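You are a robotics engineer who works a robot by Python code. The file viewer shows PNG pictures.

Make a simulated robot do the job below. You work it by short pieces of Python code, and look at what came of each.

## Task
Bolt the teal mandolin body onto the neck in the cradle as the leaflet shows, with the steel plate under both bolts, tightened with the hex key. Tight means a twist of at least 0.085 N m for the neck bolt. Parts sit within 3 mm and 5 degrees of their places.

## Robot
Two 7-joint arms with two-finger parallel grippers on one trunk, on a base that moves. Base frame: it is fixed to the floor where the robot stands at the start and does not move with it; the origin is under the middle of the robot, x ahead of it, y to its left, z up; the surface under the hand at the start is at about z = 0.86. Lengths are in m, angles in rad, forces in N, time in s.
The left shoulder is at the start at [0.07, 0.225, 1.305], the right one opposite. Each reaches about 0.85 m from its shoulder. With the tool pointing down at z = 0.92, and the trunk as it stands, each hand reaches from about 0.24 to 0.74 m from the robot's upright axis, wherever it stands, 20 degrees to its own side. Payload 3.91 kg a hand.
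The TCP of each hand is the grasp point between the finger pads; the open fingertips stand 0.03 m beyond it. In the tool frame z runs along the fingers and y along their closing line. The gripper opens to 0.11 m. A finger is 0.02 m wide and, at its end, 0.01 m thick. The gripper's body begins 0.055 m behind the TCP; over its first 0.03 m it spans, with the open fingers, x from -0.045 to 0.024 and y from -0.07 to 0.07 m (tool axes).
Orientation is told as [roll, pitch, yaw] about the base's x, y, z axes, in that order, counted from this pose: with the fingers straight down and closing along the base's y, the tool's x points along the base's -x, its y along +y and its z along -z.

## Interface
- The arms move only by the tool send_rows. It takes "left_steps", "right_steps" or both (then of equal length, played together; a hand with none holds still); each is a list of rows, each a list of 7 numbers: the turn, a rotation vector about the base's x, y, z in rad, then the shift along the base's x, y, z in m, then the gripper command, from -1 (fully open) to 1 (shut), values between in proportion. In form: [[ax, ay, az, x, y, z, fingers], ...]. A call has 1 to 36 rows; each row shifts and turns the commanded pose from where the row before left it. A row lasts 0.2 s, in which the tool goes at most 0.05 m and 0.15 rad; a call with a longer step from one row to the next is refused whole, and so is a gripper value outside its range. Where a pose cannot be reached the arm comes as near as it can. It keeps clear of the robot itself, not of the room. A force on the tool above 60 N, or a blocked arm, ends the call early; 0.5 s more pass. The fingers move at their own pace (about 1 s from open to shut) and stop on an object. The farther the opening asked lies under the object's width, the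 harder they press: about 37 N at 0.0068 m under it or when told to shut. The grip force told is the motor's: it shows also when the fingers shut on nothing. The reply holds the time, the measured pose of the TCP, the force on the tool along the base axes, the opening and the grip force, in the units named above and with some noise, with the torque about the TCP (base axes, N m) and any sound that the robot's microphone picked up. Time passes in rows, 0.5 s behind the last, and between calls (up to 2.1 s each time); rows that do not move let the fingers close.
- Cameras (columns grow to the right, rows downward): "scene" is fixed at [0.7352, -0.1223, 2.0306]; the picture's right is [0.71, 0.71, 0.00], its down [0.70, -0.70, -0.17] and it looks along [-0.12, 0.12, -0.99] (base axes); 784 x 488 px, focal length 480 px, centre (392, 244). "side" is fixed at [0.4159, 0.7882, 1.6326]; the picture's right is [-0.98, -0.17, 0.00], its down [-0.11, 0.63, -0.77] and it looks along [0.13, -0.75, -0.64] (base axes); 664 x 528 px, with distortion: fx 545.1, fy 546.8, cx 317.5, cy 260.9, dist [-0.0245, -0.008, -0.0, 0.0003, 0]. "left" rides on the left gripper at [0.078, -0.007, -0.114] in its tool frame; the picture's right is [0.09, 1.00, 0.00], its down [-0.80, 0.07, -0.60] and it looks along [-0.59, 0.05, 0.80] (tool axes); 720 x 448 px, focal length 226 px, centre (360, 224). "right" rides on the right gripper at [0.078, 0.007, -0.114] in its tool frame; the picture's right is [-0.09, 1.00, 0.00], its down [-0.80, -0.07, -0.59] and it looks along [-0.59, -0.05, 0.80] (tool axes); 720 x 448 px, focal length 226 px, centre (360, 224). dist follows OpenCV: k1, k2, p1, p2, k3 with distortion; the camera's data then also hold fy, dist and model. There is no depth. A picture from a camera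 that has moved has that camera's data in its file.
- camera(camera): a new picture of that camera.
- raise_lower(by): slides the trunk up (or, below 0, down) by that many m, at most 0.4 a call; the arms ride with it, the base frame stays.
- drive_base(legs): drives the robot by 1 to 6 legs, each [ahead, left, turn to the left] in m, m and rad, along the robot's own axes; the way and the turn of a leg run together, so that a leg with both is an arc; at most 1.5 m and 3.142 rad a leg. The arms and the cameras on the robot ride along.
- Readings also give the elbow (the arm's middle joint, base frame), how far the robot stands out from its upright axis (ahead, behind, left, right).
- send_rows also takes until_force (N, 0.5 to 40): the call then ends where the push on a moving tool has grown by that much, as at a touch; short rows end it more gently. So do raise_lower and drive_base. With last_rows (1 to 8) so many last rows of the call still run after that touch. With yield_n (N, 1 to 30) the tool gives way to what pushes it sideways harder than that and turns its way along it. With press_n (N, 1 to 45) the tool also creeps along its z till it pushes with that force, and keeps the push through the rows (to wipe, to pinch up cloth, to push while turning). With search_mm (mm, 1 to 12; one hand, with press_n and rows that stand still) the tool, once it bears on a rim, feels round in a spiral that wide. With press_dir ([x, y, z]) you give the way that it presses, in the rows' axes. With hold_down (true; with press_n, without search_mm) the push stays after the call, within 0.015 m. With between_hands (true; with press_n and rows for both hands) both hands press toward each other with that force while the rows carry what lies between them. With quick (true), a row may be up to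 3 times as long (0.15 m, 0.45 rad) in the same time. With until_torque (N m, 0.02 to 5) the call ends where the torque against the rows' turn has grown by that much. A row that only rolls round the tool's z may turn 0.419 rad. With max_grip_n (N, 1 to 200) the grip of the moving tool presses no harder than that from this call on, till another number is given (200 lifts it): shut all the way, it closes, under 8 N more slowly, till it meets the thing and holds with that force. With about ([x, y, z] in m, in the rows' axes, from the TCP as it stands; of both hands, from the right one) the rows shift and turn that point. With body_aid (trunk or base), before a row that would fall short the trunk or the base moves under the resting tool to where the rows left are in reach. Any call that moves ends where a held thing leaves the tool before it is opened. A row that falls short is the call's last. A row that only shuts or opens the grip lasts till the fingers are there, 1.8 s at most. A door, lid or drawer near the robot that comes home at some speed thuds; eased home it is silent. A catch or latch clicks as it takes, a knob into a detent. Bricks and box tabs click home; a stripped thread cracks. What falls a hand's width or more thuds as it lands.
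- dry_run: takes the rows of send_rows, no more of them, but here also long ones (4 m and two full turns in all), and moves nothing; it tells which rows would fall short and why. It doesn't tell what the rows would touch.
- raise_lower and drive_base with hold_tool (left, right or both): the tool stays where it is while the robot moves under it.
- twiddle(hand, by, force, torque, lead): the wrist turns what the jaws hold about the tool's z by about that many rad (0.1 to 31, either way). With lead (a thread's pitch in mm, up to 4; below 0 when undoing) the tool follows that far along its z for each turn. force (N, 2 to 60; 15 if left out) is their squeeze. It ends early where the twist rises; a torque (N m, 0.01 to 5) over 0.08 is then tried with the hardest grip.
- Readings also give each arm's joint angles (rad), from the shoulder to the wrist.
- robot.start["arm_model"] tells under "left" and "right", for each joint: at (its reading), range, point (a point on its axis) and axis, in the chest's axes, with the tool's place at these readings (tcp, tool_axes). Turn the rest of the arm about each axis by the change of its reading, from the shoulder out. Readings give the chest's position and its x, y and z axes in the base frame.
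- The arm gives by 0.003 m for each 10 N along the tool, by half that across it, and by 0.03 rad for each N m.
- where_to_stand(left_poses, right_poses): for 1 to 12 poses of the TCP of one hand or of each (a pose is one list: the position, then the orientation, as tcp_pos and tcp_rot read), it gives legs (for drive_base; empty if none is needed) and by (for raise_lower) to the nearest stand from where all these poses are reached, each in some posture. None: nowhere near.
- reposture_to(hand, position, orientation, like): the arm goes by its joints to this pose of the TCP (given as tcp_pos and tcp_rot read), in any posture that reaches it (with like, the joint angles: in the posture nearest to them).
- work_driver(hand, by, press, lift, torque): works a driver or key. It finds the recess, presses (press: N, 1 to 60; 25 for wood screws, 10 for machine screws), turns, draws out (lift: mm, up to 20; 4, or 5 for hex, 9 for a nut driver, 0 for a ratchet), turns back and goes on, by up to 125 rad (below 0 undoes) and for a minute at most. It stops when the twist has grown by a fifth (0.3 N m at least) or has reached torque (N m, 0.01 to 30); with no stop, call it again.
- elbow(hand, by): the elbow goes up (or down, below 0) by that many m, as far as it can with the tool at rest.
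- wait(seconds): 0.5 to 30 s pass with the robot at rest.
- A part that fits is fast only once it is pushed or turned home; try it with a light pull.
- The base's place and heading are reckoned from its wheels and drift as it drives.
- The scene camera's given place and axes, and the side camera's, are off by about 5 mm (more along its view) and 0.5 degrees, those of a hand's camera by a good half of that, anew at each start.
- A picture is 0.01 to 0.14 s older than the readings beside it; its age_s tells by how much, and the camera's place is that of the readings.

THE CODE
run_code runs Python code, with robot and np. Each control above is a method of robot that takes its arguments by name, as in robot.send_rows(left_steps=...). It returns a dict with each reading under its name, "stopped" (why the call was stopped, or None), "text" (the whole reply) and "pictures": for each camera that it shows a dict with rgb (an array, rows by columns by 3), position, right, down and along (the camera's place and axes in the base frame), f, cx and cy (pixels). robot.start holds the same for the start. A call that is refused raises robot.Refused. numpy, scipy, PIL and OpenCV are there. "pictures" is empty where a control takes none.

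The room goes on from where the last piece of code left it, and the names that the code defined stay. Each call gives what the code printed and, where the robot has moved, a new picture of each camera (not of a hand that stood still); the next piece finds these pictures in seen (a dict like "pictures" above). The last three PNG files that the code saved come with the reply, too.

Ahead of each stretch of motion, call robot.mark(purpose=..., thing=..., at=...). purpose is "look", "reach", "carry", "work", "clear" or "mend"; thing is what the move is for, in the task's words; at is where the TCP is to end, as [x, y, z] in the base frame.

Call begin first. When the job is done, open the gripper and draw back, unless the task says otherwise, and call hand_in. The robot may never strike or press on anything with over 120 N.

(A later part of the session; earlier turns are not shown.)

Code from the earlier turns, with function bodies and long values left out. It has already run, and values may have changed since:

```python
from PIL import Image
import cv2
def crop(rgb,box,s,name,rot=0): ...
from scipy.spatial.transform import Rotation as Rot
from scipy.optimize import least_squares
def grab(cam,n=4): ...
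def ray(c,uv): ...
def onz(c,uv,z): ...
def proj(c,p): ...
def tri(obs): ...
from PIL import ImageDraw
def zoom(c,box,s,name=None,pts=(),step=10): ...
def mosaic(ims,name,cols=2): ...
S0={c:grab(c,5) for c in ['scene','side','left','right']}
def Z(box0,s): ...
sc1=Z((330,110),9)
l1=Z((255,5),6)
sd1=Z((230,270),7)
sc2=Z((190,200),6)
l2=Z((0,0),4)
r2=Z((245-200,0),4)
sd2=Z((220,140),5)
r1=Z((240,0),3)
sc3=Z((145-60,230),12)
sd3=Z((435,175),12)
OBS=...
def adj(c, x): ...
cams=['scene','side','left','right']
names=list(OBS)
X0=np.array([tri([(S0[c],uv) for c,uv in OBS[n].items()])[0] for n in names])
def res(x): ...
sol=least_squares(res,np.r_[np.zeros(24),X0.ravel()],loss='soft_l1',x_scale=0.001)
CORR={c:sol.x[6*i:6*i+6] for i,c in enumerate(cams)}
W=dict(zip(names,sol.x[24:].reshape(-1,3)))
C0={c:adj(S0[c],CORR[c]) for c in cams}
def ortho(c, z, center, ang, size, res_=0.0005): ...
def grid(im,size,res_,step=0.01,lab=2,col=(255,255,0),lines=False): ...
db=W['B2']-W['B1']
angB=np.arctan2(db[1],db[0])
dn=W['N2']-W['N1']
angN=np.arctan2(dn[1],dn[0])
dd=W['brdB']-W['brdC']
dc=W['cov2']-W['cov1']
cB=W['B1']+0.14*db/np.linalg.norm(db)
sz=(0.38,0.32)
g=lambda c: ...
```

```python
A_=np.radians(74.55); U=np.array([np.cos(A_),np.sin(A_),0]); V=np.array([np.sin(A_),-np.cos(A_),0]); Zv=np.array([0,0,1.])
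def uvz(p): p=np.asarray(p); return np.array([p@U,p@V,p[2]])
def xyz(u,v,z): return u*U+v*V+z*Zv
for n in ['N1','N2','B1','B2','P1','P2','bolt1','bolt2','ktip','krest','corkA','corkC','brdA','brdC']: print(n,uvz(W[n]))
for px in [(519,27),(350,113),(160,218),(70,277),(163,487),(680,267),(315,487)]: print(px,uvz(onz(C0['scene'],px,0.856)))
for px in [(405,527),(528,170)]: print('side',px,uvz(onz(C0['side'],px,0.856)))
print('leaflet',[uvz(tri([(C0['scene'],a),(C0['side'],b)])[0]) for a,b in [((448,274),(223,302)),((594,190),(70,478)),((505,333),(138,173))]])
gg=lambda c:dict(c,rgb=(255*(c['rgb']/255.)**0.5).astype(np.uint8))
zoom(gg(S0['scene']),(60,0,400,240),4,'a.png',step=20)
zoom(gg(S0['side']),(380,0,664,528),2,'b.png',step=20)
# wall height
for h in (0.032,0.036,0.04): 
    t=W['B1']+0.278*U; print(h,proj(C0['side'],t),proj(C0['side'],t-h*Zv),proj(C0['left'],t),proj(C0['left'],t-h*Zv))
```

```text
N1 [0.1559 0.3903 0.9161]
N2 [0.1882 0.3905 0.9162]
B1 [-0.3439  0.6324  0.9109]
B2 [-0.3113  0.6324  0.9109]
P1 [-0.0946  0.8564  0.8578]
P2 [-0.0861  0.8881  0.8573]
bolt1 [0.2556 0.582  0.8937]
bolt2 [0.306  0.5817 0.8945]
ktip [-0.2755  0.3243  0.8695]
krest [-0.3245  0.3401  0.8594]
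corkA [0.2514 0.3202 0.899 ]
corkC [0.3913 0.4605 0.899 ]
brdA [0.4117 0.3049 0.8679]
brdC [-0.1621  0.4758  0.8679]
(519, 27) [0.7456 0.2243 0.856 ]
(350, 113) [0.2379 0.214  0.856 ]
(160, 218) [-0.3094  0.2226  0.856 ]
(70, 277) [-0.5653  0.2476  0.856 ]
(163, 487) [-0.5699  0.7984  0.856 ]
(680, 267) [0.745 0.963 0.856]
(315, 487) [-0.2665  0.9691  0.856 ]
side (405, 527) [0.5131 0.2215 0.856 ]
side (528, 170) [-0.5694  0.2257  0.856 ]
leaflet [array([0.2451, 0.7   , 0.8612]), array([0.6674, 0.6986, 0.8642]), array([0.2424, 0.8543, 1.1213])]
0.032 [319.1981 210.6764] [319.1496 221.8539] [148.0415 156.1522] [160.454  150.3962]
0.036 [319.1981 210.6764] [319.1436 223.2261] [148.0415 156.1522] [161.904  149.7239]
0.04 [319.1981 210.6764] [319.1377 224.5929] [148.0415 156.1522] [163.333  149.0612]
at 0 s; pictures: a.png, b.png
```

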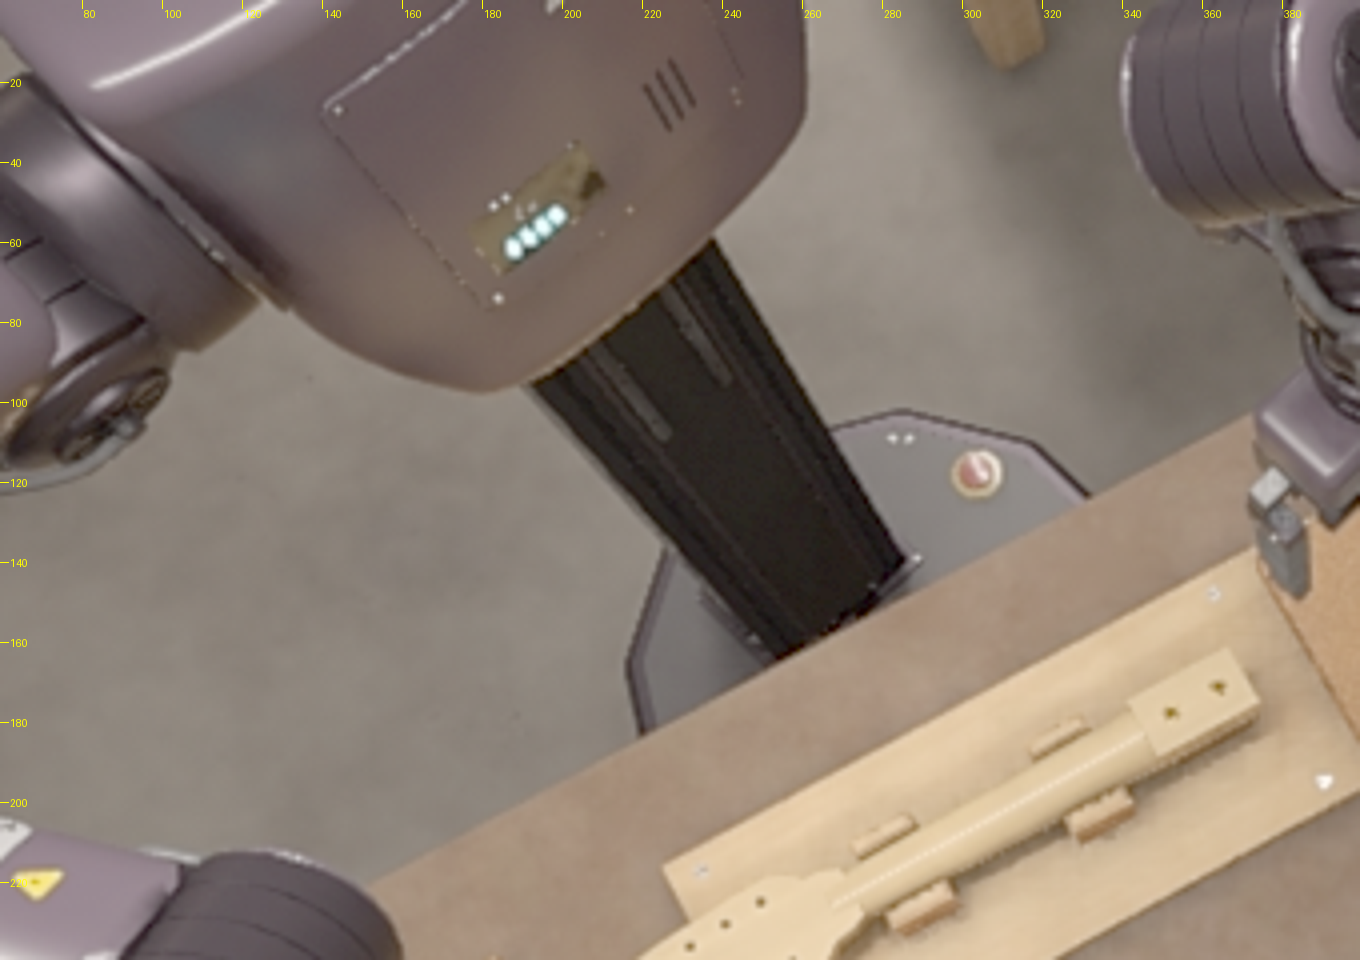

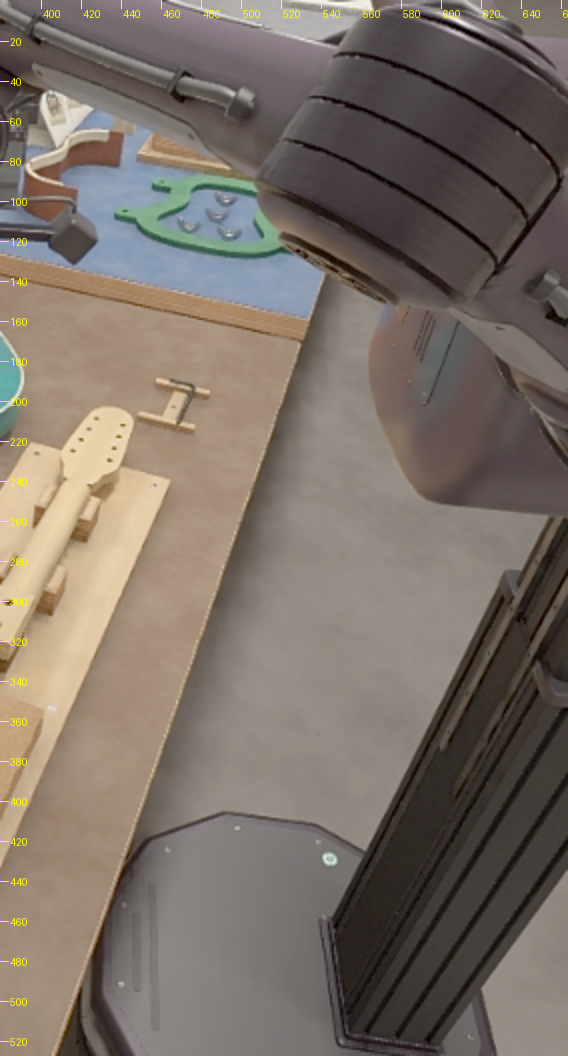

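```python
AM=robot.start['arm_model']
R0=np.diag([-1.,1,-1])
def rpy2R(r): return Rot.from_euler('xyz',r).as_matrix()@R0
def R2rpy(R): return Rot.from_matrix(R@R0.T).as_euler('xyz')
def fk(h,q):
    m=AM[h]; R=np.eye(3); t=np.zeros(3); pts=[]
    for i in range(7):
        a=np.array(m['axis'][i]); a/=np.linalg.norm(a); p=np.array(m['point'][i])
        pts.append(R@p+t)
        Ri=Rot.from_rotvec(a*(q[i]-m['at'][i])).as_matrix()
        t=R@(p-Ri@p)+t; R=R@Ri
    return R@np.array(m['tcp'])+t, R@np.array(m['tool_axes']).T, np.array(pts)
def ik(h,p,R,q0,w=0.003):
    lo,hi=np.array(AM[h]['range']).T
    def f(q):
        pp,RR,_=fk(h,q)
        return np.r_[pp-p,0.2*Rot.from_matrix(RR@R.T).as_rotvec(),w*(q-q0)]
    s=least_squares(f,np.clip(q0,lo+.03,hi-.03),bounds=(lo+.02,hi-.02))
    return s.x,np.linalg.norm(s.fun[:3]),np.linalg.norm(s.fun[3:6])/.2
def toolR(z,x):
    z=np.array(z,float); z/=np.linalg.norm(z); x=np.array(x,float); x=x-z*(x@z); x/=np.linalg.norm(x)
    return np.stack([x,np.cross(z,x),z],1)
def pose(p,R): return list(map(float,np.r_[p,R2rpy(R)]))
# column foot
print(tri([(C0['scene'],(60+905/4,560/4)),(C0['side'],(380+345/2,1038/2))]))
print('led',tri([(C0['scene'],(60+535/4,232/4)),(C0['side'],(380+402/2,312/2))]))
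for yy in (0.06,0.1,0.14):
    o,d=ray(C0['side'],(380+425/2,497/2)); print('chest bottom',o+d*(yy-o[1])/d[1])
    o,d=ray(C0['side'],(380+370/2,370/2)); print('chest front',o+d*(yy-0.05-o[1])/d[1])
for yy in (0.0,0.06):
    o,d=ray(C0['side'],(380+505/2,578/2)); print('col',o+d*(yy-o[1])/d[1])
th=np.radians(28)
Rr=toolR(-Zv,-U); Rl=toolR(-np.cos(th)*Zv-np.sin(th)*U,U)
pl=toolR(-Zv,[-1,0,0])
print(robot.where_to_stand(right_poses=[pose([0.817,-0.32,0.887],pl)])['text'])
print(robot.where_to_stand(left_poses=[pose([0.817,-0.32,0.887],pl)])['text'])
print(robot.where_to_stand(right_poses=[pose(xyz(-.344,.632,.905),Rr),pose(xyz(.156,.39,.93),Rr),pose(xyz(.156,.39,.98),Rr)],left_poses=[pose(xyz(-.05,.632,.89),Rl),pose(xyz(.45,.39,.92),Rl)])['text'])
```

```text
(array([-0.0684,  0.0725,  0.2505]), [array([-0.2, -0.1]), array([-0.3,  0.1])])
led (array([ 0.1278, -0.0454,  1.2058]), [array([1., 1.]), array([ 1.5, -0.7])])
chest bottom [0.1002 0.06   1.1004]
chest front [0.157  0.01   1.1806]
chest bottom [0.1172 0.1    1.1296]
chest front [0.17   0.05   1.2039]
chest bottom [0.1342 0.14   1.1589]
chest front [0.183  0.09   1.2273]
col [-0.0194 -0.      0.9771]
col [0.0132 0.06   1.027 ]
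legs: [[0.225, -0.075, 0.0]]
by: -0.1
legs: [[0.15, -0.15, 0.0], [0.0, 0.0, -1.047]]
by: -0.1
legs: [[0.15, -0.075, 0.0]]
by: -0.1
at 0 s; pictures: scene, side
```

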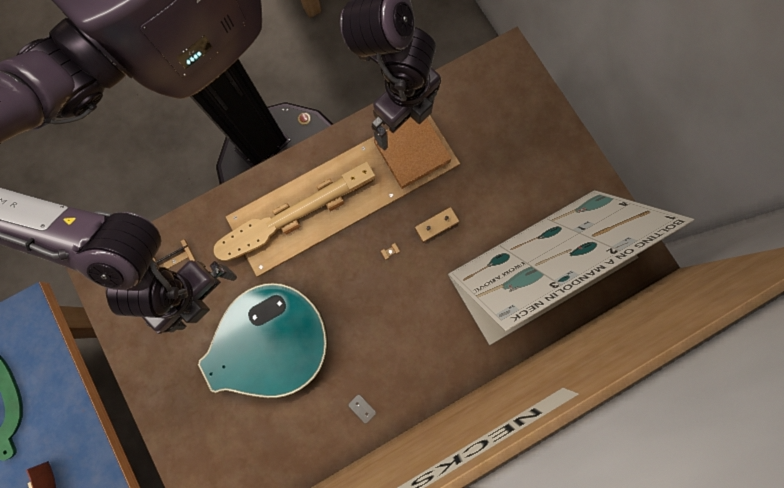

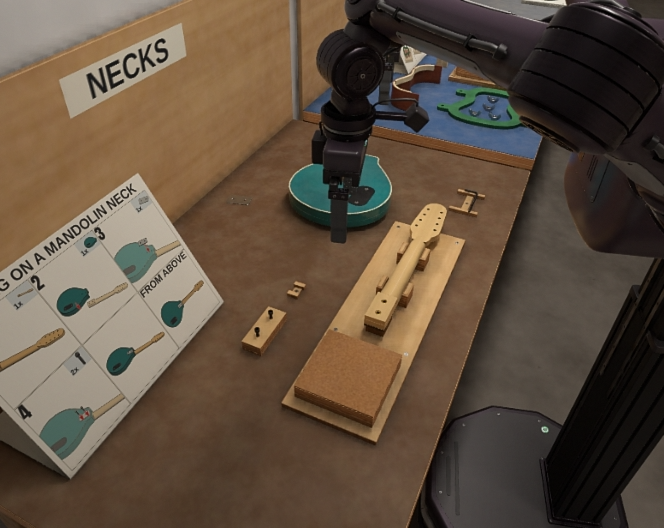

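```python
def chestT(u0,v0,hd,dz):
    Rz=Rot.from_euler('z',hd).as_matrix(); Rc=Rz@Rot.from_euler('y',0.004).as_matrix()
    return xyz(u0,v0,1.304+dz)+Rz@np.array([0.0068,-0.0038,0]),Rc
def ikw(h,p,R,T,q0): return ik(h,T[1].T@(p-T[0]),T[1].T@R,np.array(q0))
def margin(h,q):
    lo,hi=np.array(AM[h]['range']).T; m=np.minimum(q-lo,hi-q); return m.min(),m.argmin()+1
th=np.radians(50)
zt=-np.sin(th)*U-np.cos(th)*Zv
Rl=toolR(zt,-V); Rr=toolR(-Zv,-U)
print(Rl, R2rpy(Rl),R2rpy(Rr))
pathR=[xyz(-.347,.632,.905),xyz(-.347,.632,.98),xyz(-.1,.51,.98),xyz(.153,.39,.98),xyz(.153,.39,.932)]
off=0.259*U+0.022*Zv
for hd in (0,-15.45):
 for u0,v0 in [(0.0,.06),(0.06,0.06),(0.12,0.06),(0.0,.1),(0.06,0.1),(.12,.1)]:
  for dz in (0,-0.08):
    T=chestT(u0,v0,np.radians(hd),dz); out=[]
    for h,Rh,o in (('right',Rr,0),('left',Rl,off)):
        q=np.array(AM[h]['at']); 
        if h=='right': q[6]-=1.3
        es=[];ms=[];el=[]
        for p in pathR:
            q,e,er=ikw(h,p+o,Rh,T,q); es.append(e+er*.2); ms.append(margin(h,q)); el.append(q[3])
        out.append('%s err %.3f marg %.2f j%d elbow %.2f-%.2f'%(h[0],max(es),*min(ms),min(el),max(el)))
    print(hd,u0,v0,dz,out)
```

```text
[[-0.9639  0.1712 -0.2041]
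 [ 0.2664  0.6196 -0.7384]
 [-0.     -0.766  -0.6428]] [-0.8727  0.     -0.2697] [0.     0.     1.3011]
0 0.0 0.06 0 ['r err 0.206 marg 0.02 j1 elbow 1.45-2.26', 'l err 0.000 marg 0.11 j2 elbow 0.52-1.61']
0 0.0 0.06 -0.08 ['r err 0.166 marg 0.02 j1 elbow 1.55-2.26', 'l err 0.000 marg 0.11 j5 elbow 0.78-1.69']
0 0.06 0.06 0 ['r err 0.153 marg 0.02 j1 elbow 1.34-2.28', 'l err 0.017 marg 0.02 j3 elbow 0.54-1.73']
0 0.06 0.06 -0.08 ['r err 0.111 marg 0.02 j1 elbow 1.44-2.29', 'l err 0.000 marg 0.04 j2 elbow 0.59-1.76']
0 0.12 0.06 0 ['r err 0.102 marg 0.02 j1 elbow 1.21-2.31', 'l err 0.057 marg 0.02 j2 elbow 0.63-1.86']
0 0.12 0.06 -0.08 ['r err 0.059 marg 0.02 j1 elbow 1.29-2.32', 'l err 0.035 marg 0.02 j2 elbow 0.71-1.96']
0 0.0 0.1 0 ['r err 0.214 marg 0.02 j1 elbow 1.61-2.33', 'l err 0.000 marg 0.27 j5 elbow 0.87-1.76']
0 0.0 0.1 -0.08 ['r err 0.174 marg 0.02 j1 elbow 1.71-2.33', 'l err 0.000 marg 0.02 j5 elbow 1.07-1.86']
0 0.06 0.1 0 ['r err 0.161 marg 0.02 j1 elbow 1.50-2.37', 'l err 0.000 marg 0.10 j2 elbow 0.69-1.79']
0 0.06 0.1 -0.08 ['r err 0.120 marg 0.02 j1 elbow 1.60-2.37', 'l err 0.000 marg 0.20 j5 elbow 0.92-1.89']
0 0.12 0.1 0 ['r err 0.111 marg 0.02 j1 elbow 1.36-2.41', 'l err 0.026 marg 0.02 j2 elbow 0.68-1.97']
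0 0.12 0.1 -0.08 ['r err 0.069 marg 0.02 j1 elbow 1.46-2.43', 'l err 0.005 marg 0.02 j2 elbow 0.77-2.06']
-15.45 0.0 0.06 0 ['r err 0.291 marg 0.02 j1 elbow 1.36-2.32', 'l err 0.000 marg 0.20 j5 elbow 1.05-1.83']
-15.45 0.0 0.06 -0.08 ['r err 0.254 marg 0.02 j1 elbow 1.35-2.31', 'l err 0.001 marg 0.02 j5 elbow 1.23-1.93']
-15.45 0.06 0.06 0 ['r err 0.235 marg 0.02 j1 elbow 1.25-2.32', 'l err 0.000 marg 0.36 j7 elbow 0.90-1.87']
-15.45 0.06 0.06 -0.08 ['r err 0.196 marg 0.02 j1 elbow 1.24-2.31', 'l err 0.000 marg 0.16 j5 elbow 1.10-1.97']
-15.45 0.12 0.06 0 ['r err 0.180 marg 0.02 j1 elbow 1.15-2.31', 'l err 0.000 marg 0.27 j2 elbow 0.67-1.99']
-15.45 0.12 0.06 -0.08 ['r err 0.139 marg 0.02 j1 elbow 1.14-2.31', 'l err 0.000 marg 0.24 j7 elbow 0.91-2.09']
-15.45 0.0 0.1 0 ['r err 0.292 marg 0.02 j1 elbow 1.53-2.38', 'l err 0.000 marg 0.23 j5 elbow 1.27-1.98']
-15.45 0.0 0.1 -0.08 ['r err 0.255 marg 0.02 j2 elbow 1.51-2.38', 'l err 0.000 marg 0.02 j5 elbow 1.43-2.08']
-15.45 0.06 0.1 0 ['r err 0.235 marg 0.02 j1 elbow 1.45-2.39', 'l err 0.000 marg 0.30 j7 elbow 1.14-2.01']
-15.45 0.06 0.1 -0.08 ['r err 0.196 marg 0.02 j1 elbow 1.42-2.39', 'l err 0.000 marg 0.17 j5 elbow 1.31-2.12']
-15.45 0.12 0.1 0 ['r err 0.180 marg 0.02 j1 elbow 1.36-2.39', 'l err 0.000 marg 0.28 j7 elbow 0.96-2.10']
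-15.45 0.12 0.1 -0.08 ['r err 0.139 marg 0.02 j1 elbow 1.30-2.40', 'l err 0.000 marg 0.17 j7 elbow 1.15-2.20']
at 0 s; pictures: none, as the robot has not moved
```

```python
def path_eval(h,poses,T,q):
    es=[];ms=[];qs=[]
    for p,R in poses:
        q,e,er=ikw(h,p,R,T,q); es.append(e+er*.2); ms.append(margin(h,q)); qs.append(q)
    return max(es),min(ms),qs
qr=np.array(AM['right']['at']); qr[6]-=1.3
qr2=np.array([2.29,0.527,2.012,1.688,1.463,0.595,0.0])
print(fk('right',qr2)[:2])
for hd in (0,-15.45,-30):
 for u0,v0 in [(0.16,.06),(0.22,0.06),(0.28,0.06),(0.16,.12),(0.22,0.12),(.28,.12)]:
  for dz in (0,-0.1):
    T=chestT(u0,v0,np.radians(hd),dz)
    a=path_eval('right',[(p,Rr) for p in pathR],T,qr); b=path_eval('left',[(p+off,Rl) for p in pathR],T,np.array(AM['left']['at']))
    print(hd,u0,v0,dz,'R %.3f %.2f j%d'%(a[0],*a[1]),'L %.3f %.2f j%d'%(b[0],*b[1]))
```

```text
(array([ 0.3371, -0.4769, -0.2186]), array([[ 0.9424, -0.2145,  0.2566],
       [-0.3269, -0.7534,  0.5706],
       [ 0.071 , -0.6216, -0.7801]]))
0 0.16 0.06 0 R 0.069 0.02 j1 L 0.086 0.02 j2
0 0.16 0.06 -0.1 R 0.018 0.02 j1 L 0.061 0.02 j2
0 0.22 0.06 0 R 0.025 0.02 j2 L 0.134 0.02 j2
0 0.22 0.06 -0.1 R 0.002 0.02 j4 L 0.111 0.02 j2
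0 0.28 0.06 0 R 0.052 0.02 j2 L 0.185 0.02 j2
0 0.28 0.06 -0.1 R 0.024 0.02 j5 L 0.165 0.02 j2
0 0.16 0.12 0 R 0.001 0.02 j5 L 0.042 0.02 j2
0 0.16 0.12 -0.1 R 0.036 0.02 j1 L 0.020 0.02 j2
0 0.22 0.12 0 R 0.041 0.02 j1 L 0.092 0.02 j2
0 0.22 0.12 -0.1 R 0.046 0.02 j1 L 0.072 0.02 j2
0 0.28 0.12 0 R 0.411 0.02 j4 L 0.147 0.02 j2
0 0.28 0.12 -0.1 R 0.080 0.02 j1 L 0.130 0.02 j2
-15.45 0.16 0.06 0 R 0.144 0.02 j1 L 0.001 0.07 j2
-15.45 0.16 0.06 -0.1 R 0.094 0.02 j1 L 0.000 0.20 j7
-15.45 0.22 0.06 0 R 0.093 0.02 j1 L 0.038 0.02 j2
-15.45 0.22 0.06 -0.1 R 0.042 0.02 j1 L 0.009 0.02 j2
-15.45 0.28 0.06 0 R 0.107 0.02 j1 L 0.089 0.02 j2
-15.45 0.28 0.06 -0.1 R 0.043 0.02 j1 L 0.062 0.02 j2
-15.45 0.16 0.12 0 R 0.146 0.02 j1 L 0.000 0.24 j7
-15.45 0.16 0.12 -0.1 R 0.096 0.02 j1 L 0.000 0.10 j7
-15.45 0.22 0.12 0 R 0.094 0.02 j1 L 0.000 0.04 j2
-15.45 0.22 0.12 -0.1 R 0.044 0.02 j1 L 0.002 0.02 j4
-15.45 0.28 0.12 0 R 0.063 0.02 j1 L 0.051 0.02 j2
-15.45 0.28 0.12 -0.1 R 0.016 0.02 j1 L 0.027 0.02 j3
-30 0.16 0.06 0 R 0.219 0.02 j1 L 0.000 0.23 j7
-30 0.16 0.06 -0.1 R 0.171 0.02 j1 L 0.000 0.09 j7
-30 0.22 0.06 0 R 0.167 0.02 j1 L 0.000 0.21 j4
-30 0.22 0.06 -0.1 R 0.117 0.02 j1 L 0.000 0.07 j4
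-30 0.28 0.06 0 R 0.172 0.02 j1 L 0.006 0.02 j2
-30 0.28 0.06 -0.1 R 0.116 0.02 j1 L 0.005 0.02 j4
-30 0.16 0.12 0 R 0.207 0.02 j1 L 0.000 0.14 j7
-30 0.16 0.12 -0.1 R 0.159 0.02 j1 L 0.000 0.02 j7
-30 0.22 0.12 0 R 0.154 0.02 j1 L 0.000 0.08 j4
-30 0.22 0.12 -0.1 R 0.104 0.02 j1 L 0.023 0.02 j5
-30 0.28 0.12 0 R 0.124 0.02 j1 L 0.003 0.02 j4
-30 0.28 0.12 -0.1 R 0.064 0.02 j1 L 0.057 0.02 j5
at 0 s; pictures: none, as the robot has not moved
```

```python
import time
t0=time.time()
def best_margin(h,p,R,q0):
    # posture with most joint margin near q0
    lo,hi=np.array(AM[h]['range']).T
    def f(q):
        pp,RR,_=fk(h,q)
        m=np.minimum(q-lo,hi-q)[:6]
        return np.r_[pp-p,0.2*np.cross(RR[:,2],R[:,2]),0.004*np.maximum(0,0.4-m),0.0003*(q-q0)]
    s=least_squares(f,np.clip(q0,lo+.03,hi-.03),bounds=(lo+.005,hi-.005),max_nfev=30)
    q=s.x
    return q,np.linalg.norm(s.fun[:6]),np.minimum(q-lo,hi-q)[:6].min()
for h,ys in (('right',np.arange(-0.45,0.01,0.075)),('left',np.arange(-0.15,0.4,0.075))):
  for z in (0.89,0.99,1.14):
    print(h,z,np.round(ys,3))
    for x in (0.3,0.38,0.46,0.56,0.66,0.70):
        row=[]
        for y in ys:
            q,e,m=best_margin(h,np.array([x,y,z-1.304]),R0,np.array(AM[h]['at']))
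            row.append('%5.2f'%m if e<0.001 else '  -  ')
        print(x,' '.join(row))
print(time.time()-t0)
```

```text
right 0.89 [-0.45  -0.375 -0.3   -0.225 -0.15  -0.075  0.   ]
0.3  0.56  0.35  0.12  0.01   -     -     -  
0.38  0.21  0.14  0.03   -     -     -     -  
0.46  0.01  0.01   -     -     -     -     -  
0.56   -     -     -     -     -     -     -  
0.66   -     -     -     -     -     -     -  
0.7   -     -     -     -     -     -     -  
right 0.99 [-0.45  -0.375 -0.3   -0.225 -0.15  -0.075  0.   ]
0.3  0.40  0.24  0.14  0.09  0.04   -     -  
0.38  0.40  0.44  0.35  0.19  0.01   -     -  
0.46  0.31  0.26  0.18  0.07   -     -     -  
0.56  0.01  0.02   -     -     -     -     -  
0.66   -     -     -     -     -     -     -  
0.7   -     -     -     -     -     -     -  
right 1.14 [-0.45  -0.375 -0.3   -0.225 -0.15  -0.075  0.   ]
0.3  0.29  0.15  0.03  0.01  0.03   -     -  
0.38  0.32  0.32  0.30  0.24  0.10   -     -  
0.46  0.28  0.25  0.21  0.12  0.01   -     -  
0.56  0.05  0.03  0.01   -     -     -     -  
0.66   -     -     -     -     -     -     -  
0.7   -     -     -     -     -     -     -  
left 0.89 [-0.15  -0.075  0.     0.075  0.15   0.225  0.3    0.375]
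0.3  0.07  0.29  0.40  0.40  0.35  0.31  0.34  0.40
0.38  0.07  0.31  0.40  0.40  0.40  0.40  0.40  0.40
0.46  0.01  0.25  0.40  0.40  0.40  0.41  0.40  0.40
0.56   -     -    0.28  0.40  0.40  0.40  0.40  0.40
0.66   -     -     -     -     -     -     -     -  
0.7   -     -     -     -     -     -     -     -  
left 0.99 [-0.15  -0.075  0.     0.075  0.15   0.225  0.3    0.375]
0.3  0.08  0.30  0.40  0.24  0.14  0.11  0.12  0.11
0.38  0.09  0.33  0.40  0.40  0.37  0.30  0.22  0.15
0.46  0.02  0.28  0.40  0.40  0.38  0.34  0.29  0.24
0.56   -    0.07  0.34  0.38  0.37  0.34  0.32  0.29
0.66   -     -     -     -    0.15  0.23  0.15   -  
0.7   -     -     -     -     -     -     -     -  
left 1.14 [-0.15  -0.075  0.     0.075  0.15   0.225  0.3    0.375]
0.3  0.17  0.40  0.32  0.15  0.03  0.01   -     -  
0.38  0.14  0.38  0.40  0.40  0.32  0.20  0.02   -  
0.46  0.03  0.29  0.40  0.39  0.32  0.23  0.12  0.01
0.56   -    0.06  0.32  0.31  0.28  0.23  0.16  0.10
0.66   -     -     -     -     -    0.01   -     -  
0.7   -     -     -     -     -     -     -     -  
25.50753903388977
at 0 s; pictures: none, as the robot has not moved
```

```python
def ikm(h,p,R,T,q0,mm=0.4):
    p=T[1].T@(p-T[0]); R=T[1].T@R
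    lo,hi=np.array(AM[h]['range']).T; q0=np.array(q0,float)
    def f(q):
        pp,RR,_=fk(h,q); m=np.minimum(q-lo,hi-q)
        return np.r_[pp-p,0.2*Rot.from_matrix(RR@R.T).as_rotvec(),0.004*np.maximum(0,mm-m),0.0005*(q-q0)]
    s=least_squares(f,np.clip(q0,lo+.03,hi-.03),bounds=(lo+.005,hi-.005),max_nfev=40)
    return s.x,np.linalg.norm(s.fun[:6])
def path_eval(h,poses,T,q):
    es=[];ms=[];qs=[]
    for p,R in poses:
        q,e=ikm(h,p,R,T,q); es.append(e); ms.append(margin(h,q)); qs.append(q)
    return max(es),min(ms),qs
qL=np.array(AM['left']['at'])
qr2=np.array([2.1,0.527,-2.012,1.4,-1.2,0.595,1.0])
print(fk('right',qL)[:2])
for hd in (0,-15.45):
 for u0,v0 in [(0.03,.06),(0.09,.06),(0.15,0.06),(0.03,.1),(0.09,0.1),(.15,.1)]:
  for dz in (0,-0.08):
    T=chestT(u0,v0,np.radians(hd),dz)
    a=path_eval('right',[(p,Rr) for p in pathR],T,qr2); b=path_eval('left',[(p+off,Rl) for p in pathR],T,qL)
    print(hd,u0,v0,dz,'R %.3f %.2f j%d'%(a[0],*a[1]),'L %.3f %.2f j%d'%(b[0],*b[1]))
```

```text
(array([ 0.4794, -0.1502, -0.0933]), array([[-1.    , -0.0002,  0.0073],
       [-0.0002,  1.    , -0.0005],
       [-0.0073, -0.0005, -1.    ]]))
0 0.03 0.06 0 R 0.000 0.21 j5 L 0.000 0.01 j2
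0 0.03 0.06 -0.08 R 0.000 0.01 j5 L 0.000 0.15 j2
0 0.09 0.06 0 R 0.000 0.19 j5 L 0.024 0.01 j2
0 0.09 0.06 -0.08 R 0.000 0.01 j5 L 0.008 0.01 j2
0 0.15 0.06 0 R 0.000 0.16 j5 L 0.055 0.01 j2
0 0.15 0.06 -0.08 R 0.000 0.01 j5 L 0.039 0.01 j2
0 0.03 0.1 0 R 0.000 0.16 j5 L 0.000 0.21 j2
0 0.03 0.1 -0.08 R 0.003 0.01 j3 L 0.000 0.20 j5
0 0.09 0.1 0 R 0.000 0.14 j5 L 0.002 0.01 j2
0 0.09 0.1 -0.08 R 0.015 0.01 j5 L 0.000 0.10 j2
0 0.15 0.1 0 R 0.000 0.11 j5 L 0.033 0.01 j2
0 0.15 0.1 -0.08 R 0.017 0.01 j5 L 0.018 0.01 j2
-15.45 0.03 0.06 0 R 0.000 0.16 j2 L 0.000 0.36 j5
-15.45 0.03 0.06 -0.08 R 0.000 0.18 j2 L 0.000 0.38 j5
-15.45 0.09 0.06 0 R 0.000 0.29 j5 L 0.000 0.38 j2
-15.45 0.09 0.06 -0.08 R 0.000 0.17 j5 L 0.000 0.38 j5
-15.45 0.15 0.06 0 R 0.000 0.27 j5 L 0.000 0.12 j2
-15.45 0.15 0.06 -0.08 R 0.000 0.13 j5 L 0.000 0.26 j2
-15.45 0.03 0.1 0 R 0.000 0.13 j2 L 0.000 0.39 j7
-15.45 0.03 0.1 -0.08 R 0.000 0.15 j2 L 0.000 0.39 j7
-15.45 0.09 0.1 0 R 0.000 0.28 j5 L 0.000 0.39 j7
-15.45 0.09 0.1 -0.08 R 0.000 0.15 j5 L 0.000 0.39 j4
-15.45 0.15 0.1 0 R 0.000 0.27 j5 L 0.000 0.29 j2
-15.45 0.15 0.1 -0.08 R 0.000 0.12 j5 L 0.000 0.22 j4
at 0 s; pictures: none, as the robot has not moved
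```

```python
from scipy.spatial.transform import Slerp
st=dict(robot.start)
def upd(r,show=True):
    global st
    st.update({k:v for k,v in r.items() if k!='pictures'})
    if show: print(r['text'])
    return r
def cur(h): return np.array(st[h+'_tcp_pos'],float),rpy2R(st[h+'_tcp_rot'])
def smooth_path(start,wps,vmax=0.04,wmax=0.12,blend=0.03,n=None,nmin=2):
    # wps: list of (p,R,grip); returns sampled poses, corners rounded, eased ends
    ps=np.array([start[0]]+[w[0] for w in wps]); Rs=Rot.from_matrix([start[1]]+[w[1] for w in wps]); gs=np.array([start[2]]+[w[2] for w in wps],float)
    L=np.array([max(np.linalg.norm(ps[i+1]-ps[i])/vmax,(Rs[i+1]*Rs[i].inv()).magnitude()/wmax,1e-6) for i in range(len(wps))])
    s=np.r_[0,np.cumsum(L)]; T=s[-1]
    if n is None: n=max(nmin,int(np.ceil(T*1.0+ (2 if T>2 else 1))))
    ra=min(0.5,2.0/n); t=np.arange(1,n+1)/n
    def ease(t):
        v=1/(1-ra)
        return np.where(t<ra,v*t*t/(2*ra),np.where(t>1-ra,1-v*(1-t)**2/(2*ra),v*(t-ra/2)))
    ss=np.clip(ease(t)*T,0,T); sl=Slerp(s,Rs); out=[]
    bw=blend/vmax
    for x in ss:
        b=min(bw,x,T-x); xs=np.clip(x+np.linspace(-b,b,9),0,T)
        p=np.array([np.interp(xs,s,ps[:,k]).mean() for k in range(3)])
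        out.append((p,sl(xs).mean().as_matrix(),float(np.interp(x,s,gs))))
    return out
def to_rows(start,poses):
    p,R=start[0],start[1]; rows=[]
    for q,Q,g_ in poses:
        rows.append([float(x) for x in np.r_[Rot.from_matrix(Q@R.T).as_rotvec(),q-p,g_]]); p,R=q,Q
    return rows
GR={'left':-1.,'right':-1.}
def gopen(w): return float(1-2*w/0.11)
def plan(h,wps,**k):
    s=(*cur(h),GR[h]); return to_rows(s,smooth_path(s,wps,**k))
def send(left=None,right=None,show=True,**k):
    a={}
    if left is not None: a['left_steps']=left
    if right is not None: a['right_steps']=right
    r=robot.send_rows(**a,**k)
    if left is not None: GR['left']=left[-1][6]
    if right is not None: GR['right']=right[-1][6]
    return upd(r,show)
def eq(p,R,T,mirror=False):
    T0=chestT(0,0,0,0); pc=T[1].T@(p-T[0]); Rc=T[1].T@R
    if mirror:
        M=np.diag([1,-1.,1]); pc=M@pc; Rc=M@Rc@M
    return T0[1]@pc+T0[0],T0[1]@Rc
TB=chestT(0.085,0.06,np.radians(-15.45),0)
for mir,Rh,o in ((False,Rl,off),(True,Rr,0)):
    wp=[(*eq(p+o,Rh,TB,mir),-1) for p in [pathR[1]]+pathR]
    print(robot.dry_run(left_steps=to_rows(cur('left'),wp))['text'])
a=path_eval('right',[(p,Rr) for p in [xyz(-.347,.632,1.05)]+pathR],TB,qr2); print(a)
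```

```text
every row is in reach
every row is in reach
(np.float64(2.0659482844940483e-05), (np.float64(0.1884639764585072), np.int64(5)), [array([ 1.9417,  0.7743, -2.2967,  1.0911, -1.2776,  0.443 ,  0.2863]), array([ 1.5556,  0.7219, -2.1696,  0.9124, -1.0603,  0.3487,  0.2858]), array([ 1.7594,  0.7753, -2.2254,  1.0416, -1.1752,  0.3744,  0.2973]), array([ 1.8874,  0.6677, -2.1872,  1.8775, -1.1028,  0.1154,  1.16  ]), array([ 1.8222, -0.0725, -1.9806,  1.8293, -1.0957,  0.1375,  1.8828]), array([ 1.6749, -0.0872, -2.0244,  1.7497, -1.0972,  0.0229,  1.8185])])
at 0 s; pictures: scene, side
```

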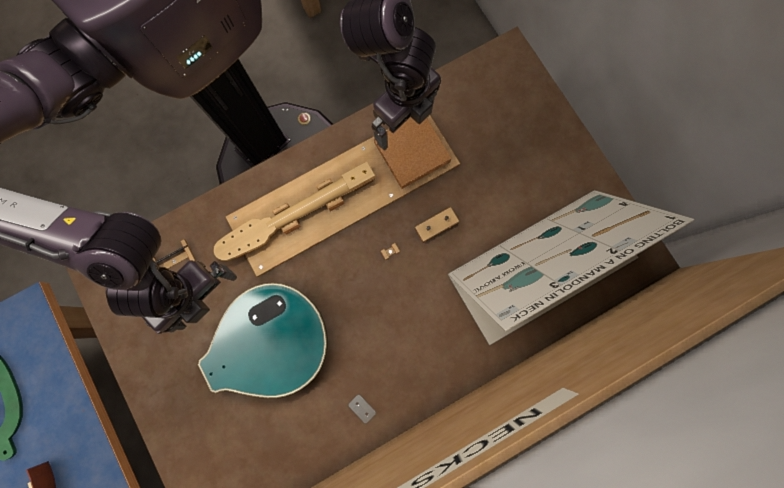

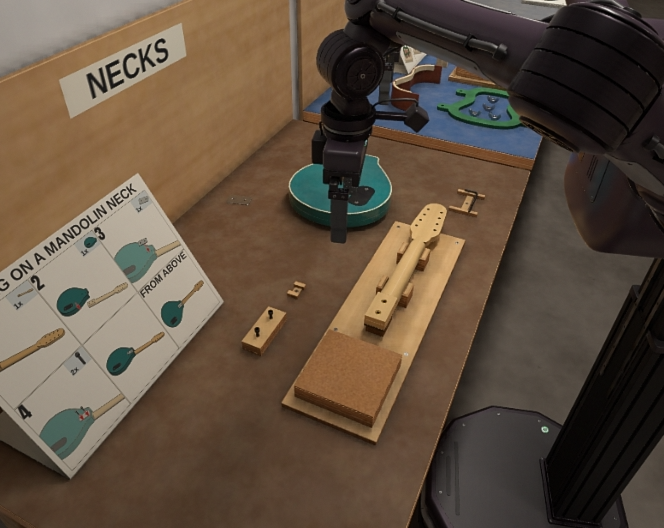

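```python
def leg_to(xy,hd):
    x,y,h0=st['robot x, y, heading']; d=np.array(xy[:2])-[x,y]; dth=hd-h0
    c,s=np.cos(h0),np.sin(h0); d=np.array([c*d[0]+s*d[1],-s*d[0]+c*d[1]])
    if abs(dth)>1e-4:
        M=np.array([[np.sin(dth),-(1-np.cos(dth))],[1-np.cos(dth),np.sin(dth)]])/dth; d=np.linalg.solve(M,d)
    return [float(d[0]),float(d[1]),float(dth)]
lg=leg_to(xyz(0.085,0.06,0),np.radians(-15.45)); print(lg)
robot.mark(purpose='reach',thing='teal mandolin body',at=xyz(-0.347,0.632,0.91).tolist())
r=upd(robot.drive_base(legs=[lg]))
```

```text
[0.0738489679367677, 0.07401493934376423, -0.2726533694331239]
time: 1.9
left_tcp_pos: [0.5939, 0.0773, 1.2081]
left_tcp_rot: [0.002, 0.004, -0.269]
left_contact_force: [-0.3, 0.9, 0.9]
left_wrist_torque: [-0.02, 0.04, 0.01]
left_opening: 0.1099
left_grasp_force: 0.0
left_joint angles: [2.29, 0.525, -2.012, 1.688, -1.463, 0.597, 2.625]
left_elbow: [0.4478, 0.3382, 1.4743]
right_tcp_pos: [0.4439, -0.3773, 1.1944]
right_tcp_rot: [0.002, 0.003, -0.267]
right_contact_force: [-0.4, -0.1, 0.9]
right_wrist_torque: [0.01, 0.0, 0.01]
right_opening: 0.1099
right_grasp_force: 0.0
right_joint angles: [-0.459, 2.358, 0.534, 1.81, -1.304, 0.646, 2.292]
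right_elbow: [0.1439, -0.3983, 1.4963]
trunk travel left (down, up): [-0.8, 0.14]
robot x, y, heading: [0.0839, 0.059, -0.267]
stands out: [0.541, 0.265, 0.436, 0.511]
chest position: [0.0879, 0.06, 1.3049]
chest axes: [[0.9644, -0.2645, -0.0048], [0.2645, 0.9644, 0.0004], [0.0045, -0.0017, 1.0]]
at 2 s; pictures: scene, right, left, side
```

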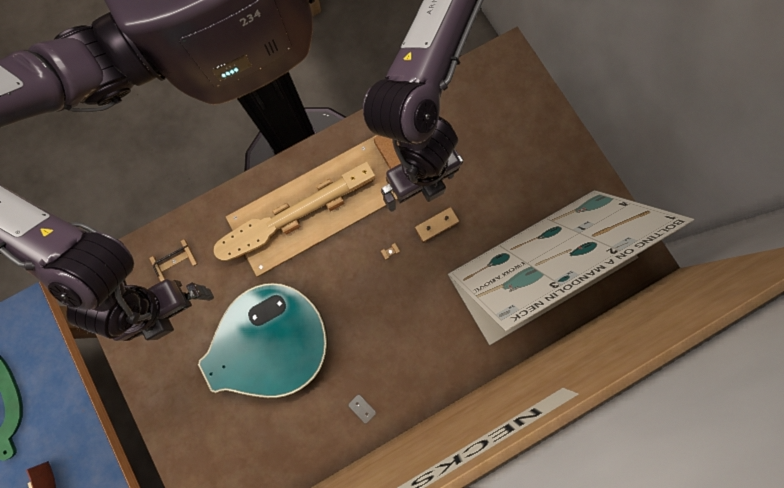

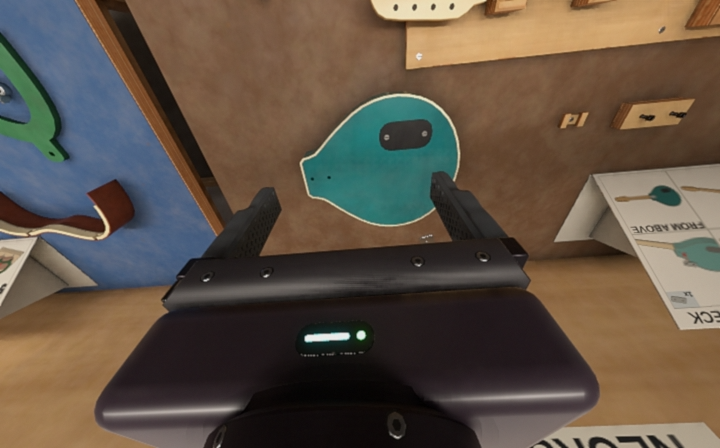

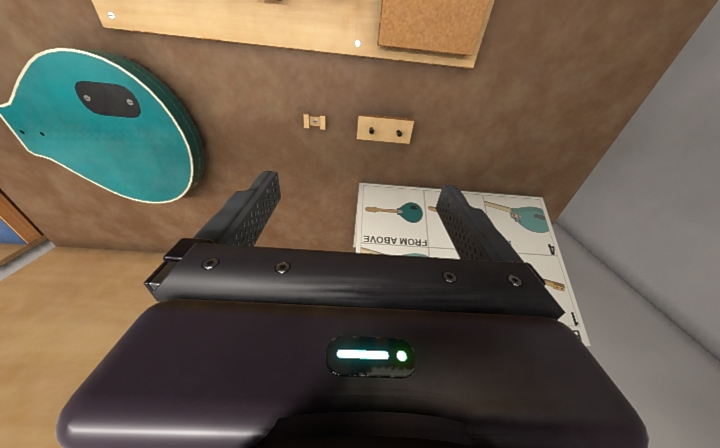

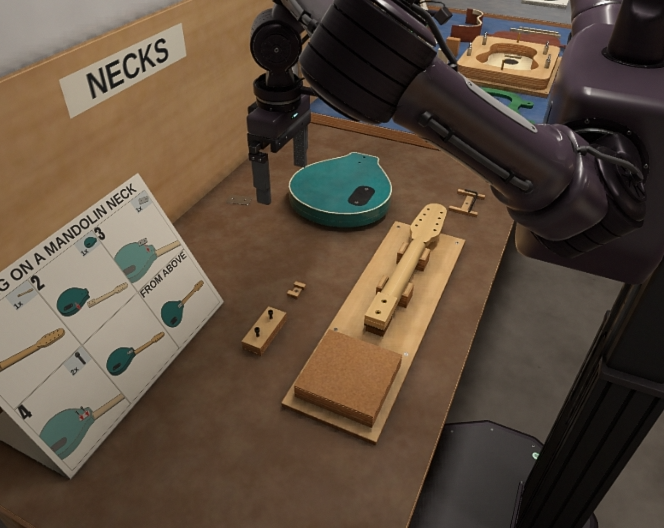

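```python
S1={c:grab(c,4) for c in cams}
robot.mark(purpose='reach',thing='teal mandolin body',at=xyz(-0.347,0.632,1.02).tolist())
q,e=ikm('right',xyz(-.347,.632,1.02),Rr,TB,[1.9417,0.7743,-2.2967,1.0911,-1.2776,0.443,0.2863]); print(q,e)
try:
    r=upd(robot.reposture_to(hand='right',position=xyz(-.347,.632,1.02).tolist(),orientation=R2rpy(Rr).tolist(),like=q.tolist()))
except robot.Refused as ex: print('refused',ex)
```

```text
[ 1.8652  0.7805 -2.2642  1.0777 -1.2344  0.4089  0.2942] 1.5438426669806752e-05
time: 7.7
left_tcp_pos: [0.5941, 0.077, 1.2073]
left_tcp_rot: [0.002, 0.002, -0.269]
left_contact_force: [0.1, 0.4, 1.0]
left_wrist_torque: [-0.02, 0.0, -0.01]
left_opening: 0.1099
left_grasp_force: 0.2
left_joint angles: [2.295, 0.525, -2.011, 1.686, -1.468, 0.6, 2.623]
left_elbow: [0.4467, 0.3373, 1.4745]
right_tcp_pos: [0.5162, -0.5027, 1.0191]
right_tcp_rot: [0.001, 0.0, 1.305]
right_contact_force: [-0.4, 0.7, 0.5]
right_wrist_torque: [0.01, 0.0, -0.02]
right_opening: 0.1099
right_grasp_force: 0.0
right_joint angles: [1.854, 0.827, -2.185, 1.115, -1.283, 0.344, 0.279]
right_elbow: [0.2361, -0.4329, 1.3493]
trunk travel left (down, up): [-0.8, 0.14]
robot x, y, heading: [0.0838, 0.0591, -0.267]
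stands out: [0.639, 0.265, 0.435, 0.532]
chest position: [0.0878, 0.0593, 1.3023]
chest axes: [[0.9643, -0.2647, -0.0046], [0.2647, 0.9643, 0.001], [0.0042, -0.0022, 1.0]]
at 8 s; pictures: scene, right, side
```

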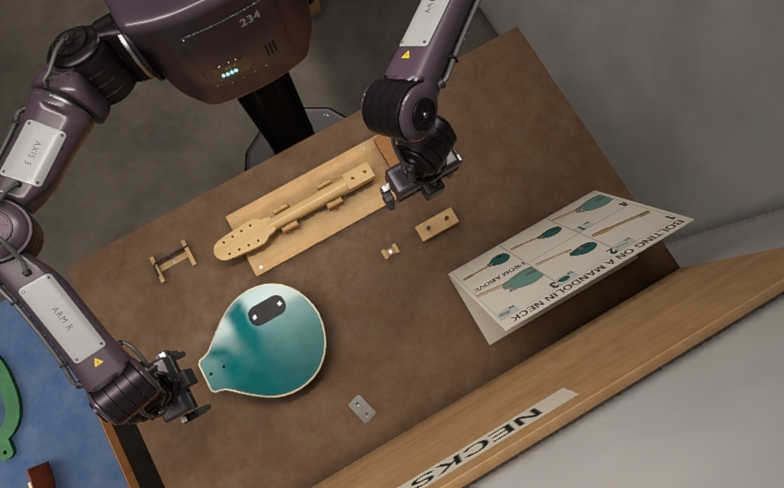

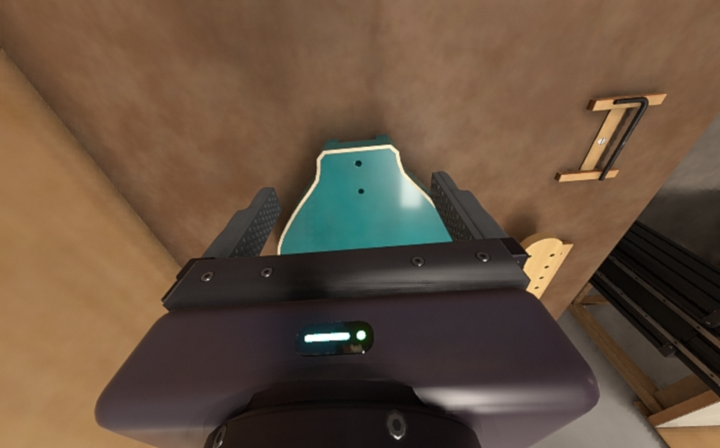

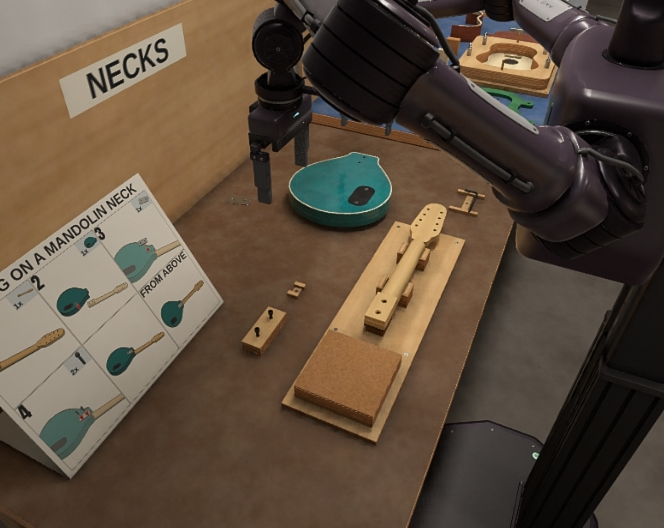

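```python
S2={c:grab(c,4) for c in ['right','scene']}
c=adj(S2['right'],CORR['right'])
mosaic([zoom(S2['right'],(300,120,420,210),7,pts=[proj(c,W[n])-.5 for n in ['B1','B2']]),zoom(S2['right'],(550,85,675,190),6,pts=[proj(c,W[n])-.5 for n in ['krest','ktip']]),zoom(gg(S2['right']),(510,220,720,448),3),zoom(S2['scene'],(140,230,205,290),11)],'a.png')
c=adj(S1['right'],CORR['right']); zoom(S1['right'],(290,0,720,250),4,'b.png',pts=[proj(c,W[n])-.5 for n in names],step=20)
c=adj(S1['left'],CORR['left']); zoom(S1['left'],(0,0,500,230),3,'c.png',pts=[proj(c,W[n])-.5 for n in names],step=20)
```

```text
at 8 s; pictures: a.png, b.png, c.png
```

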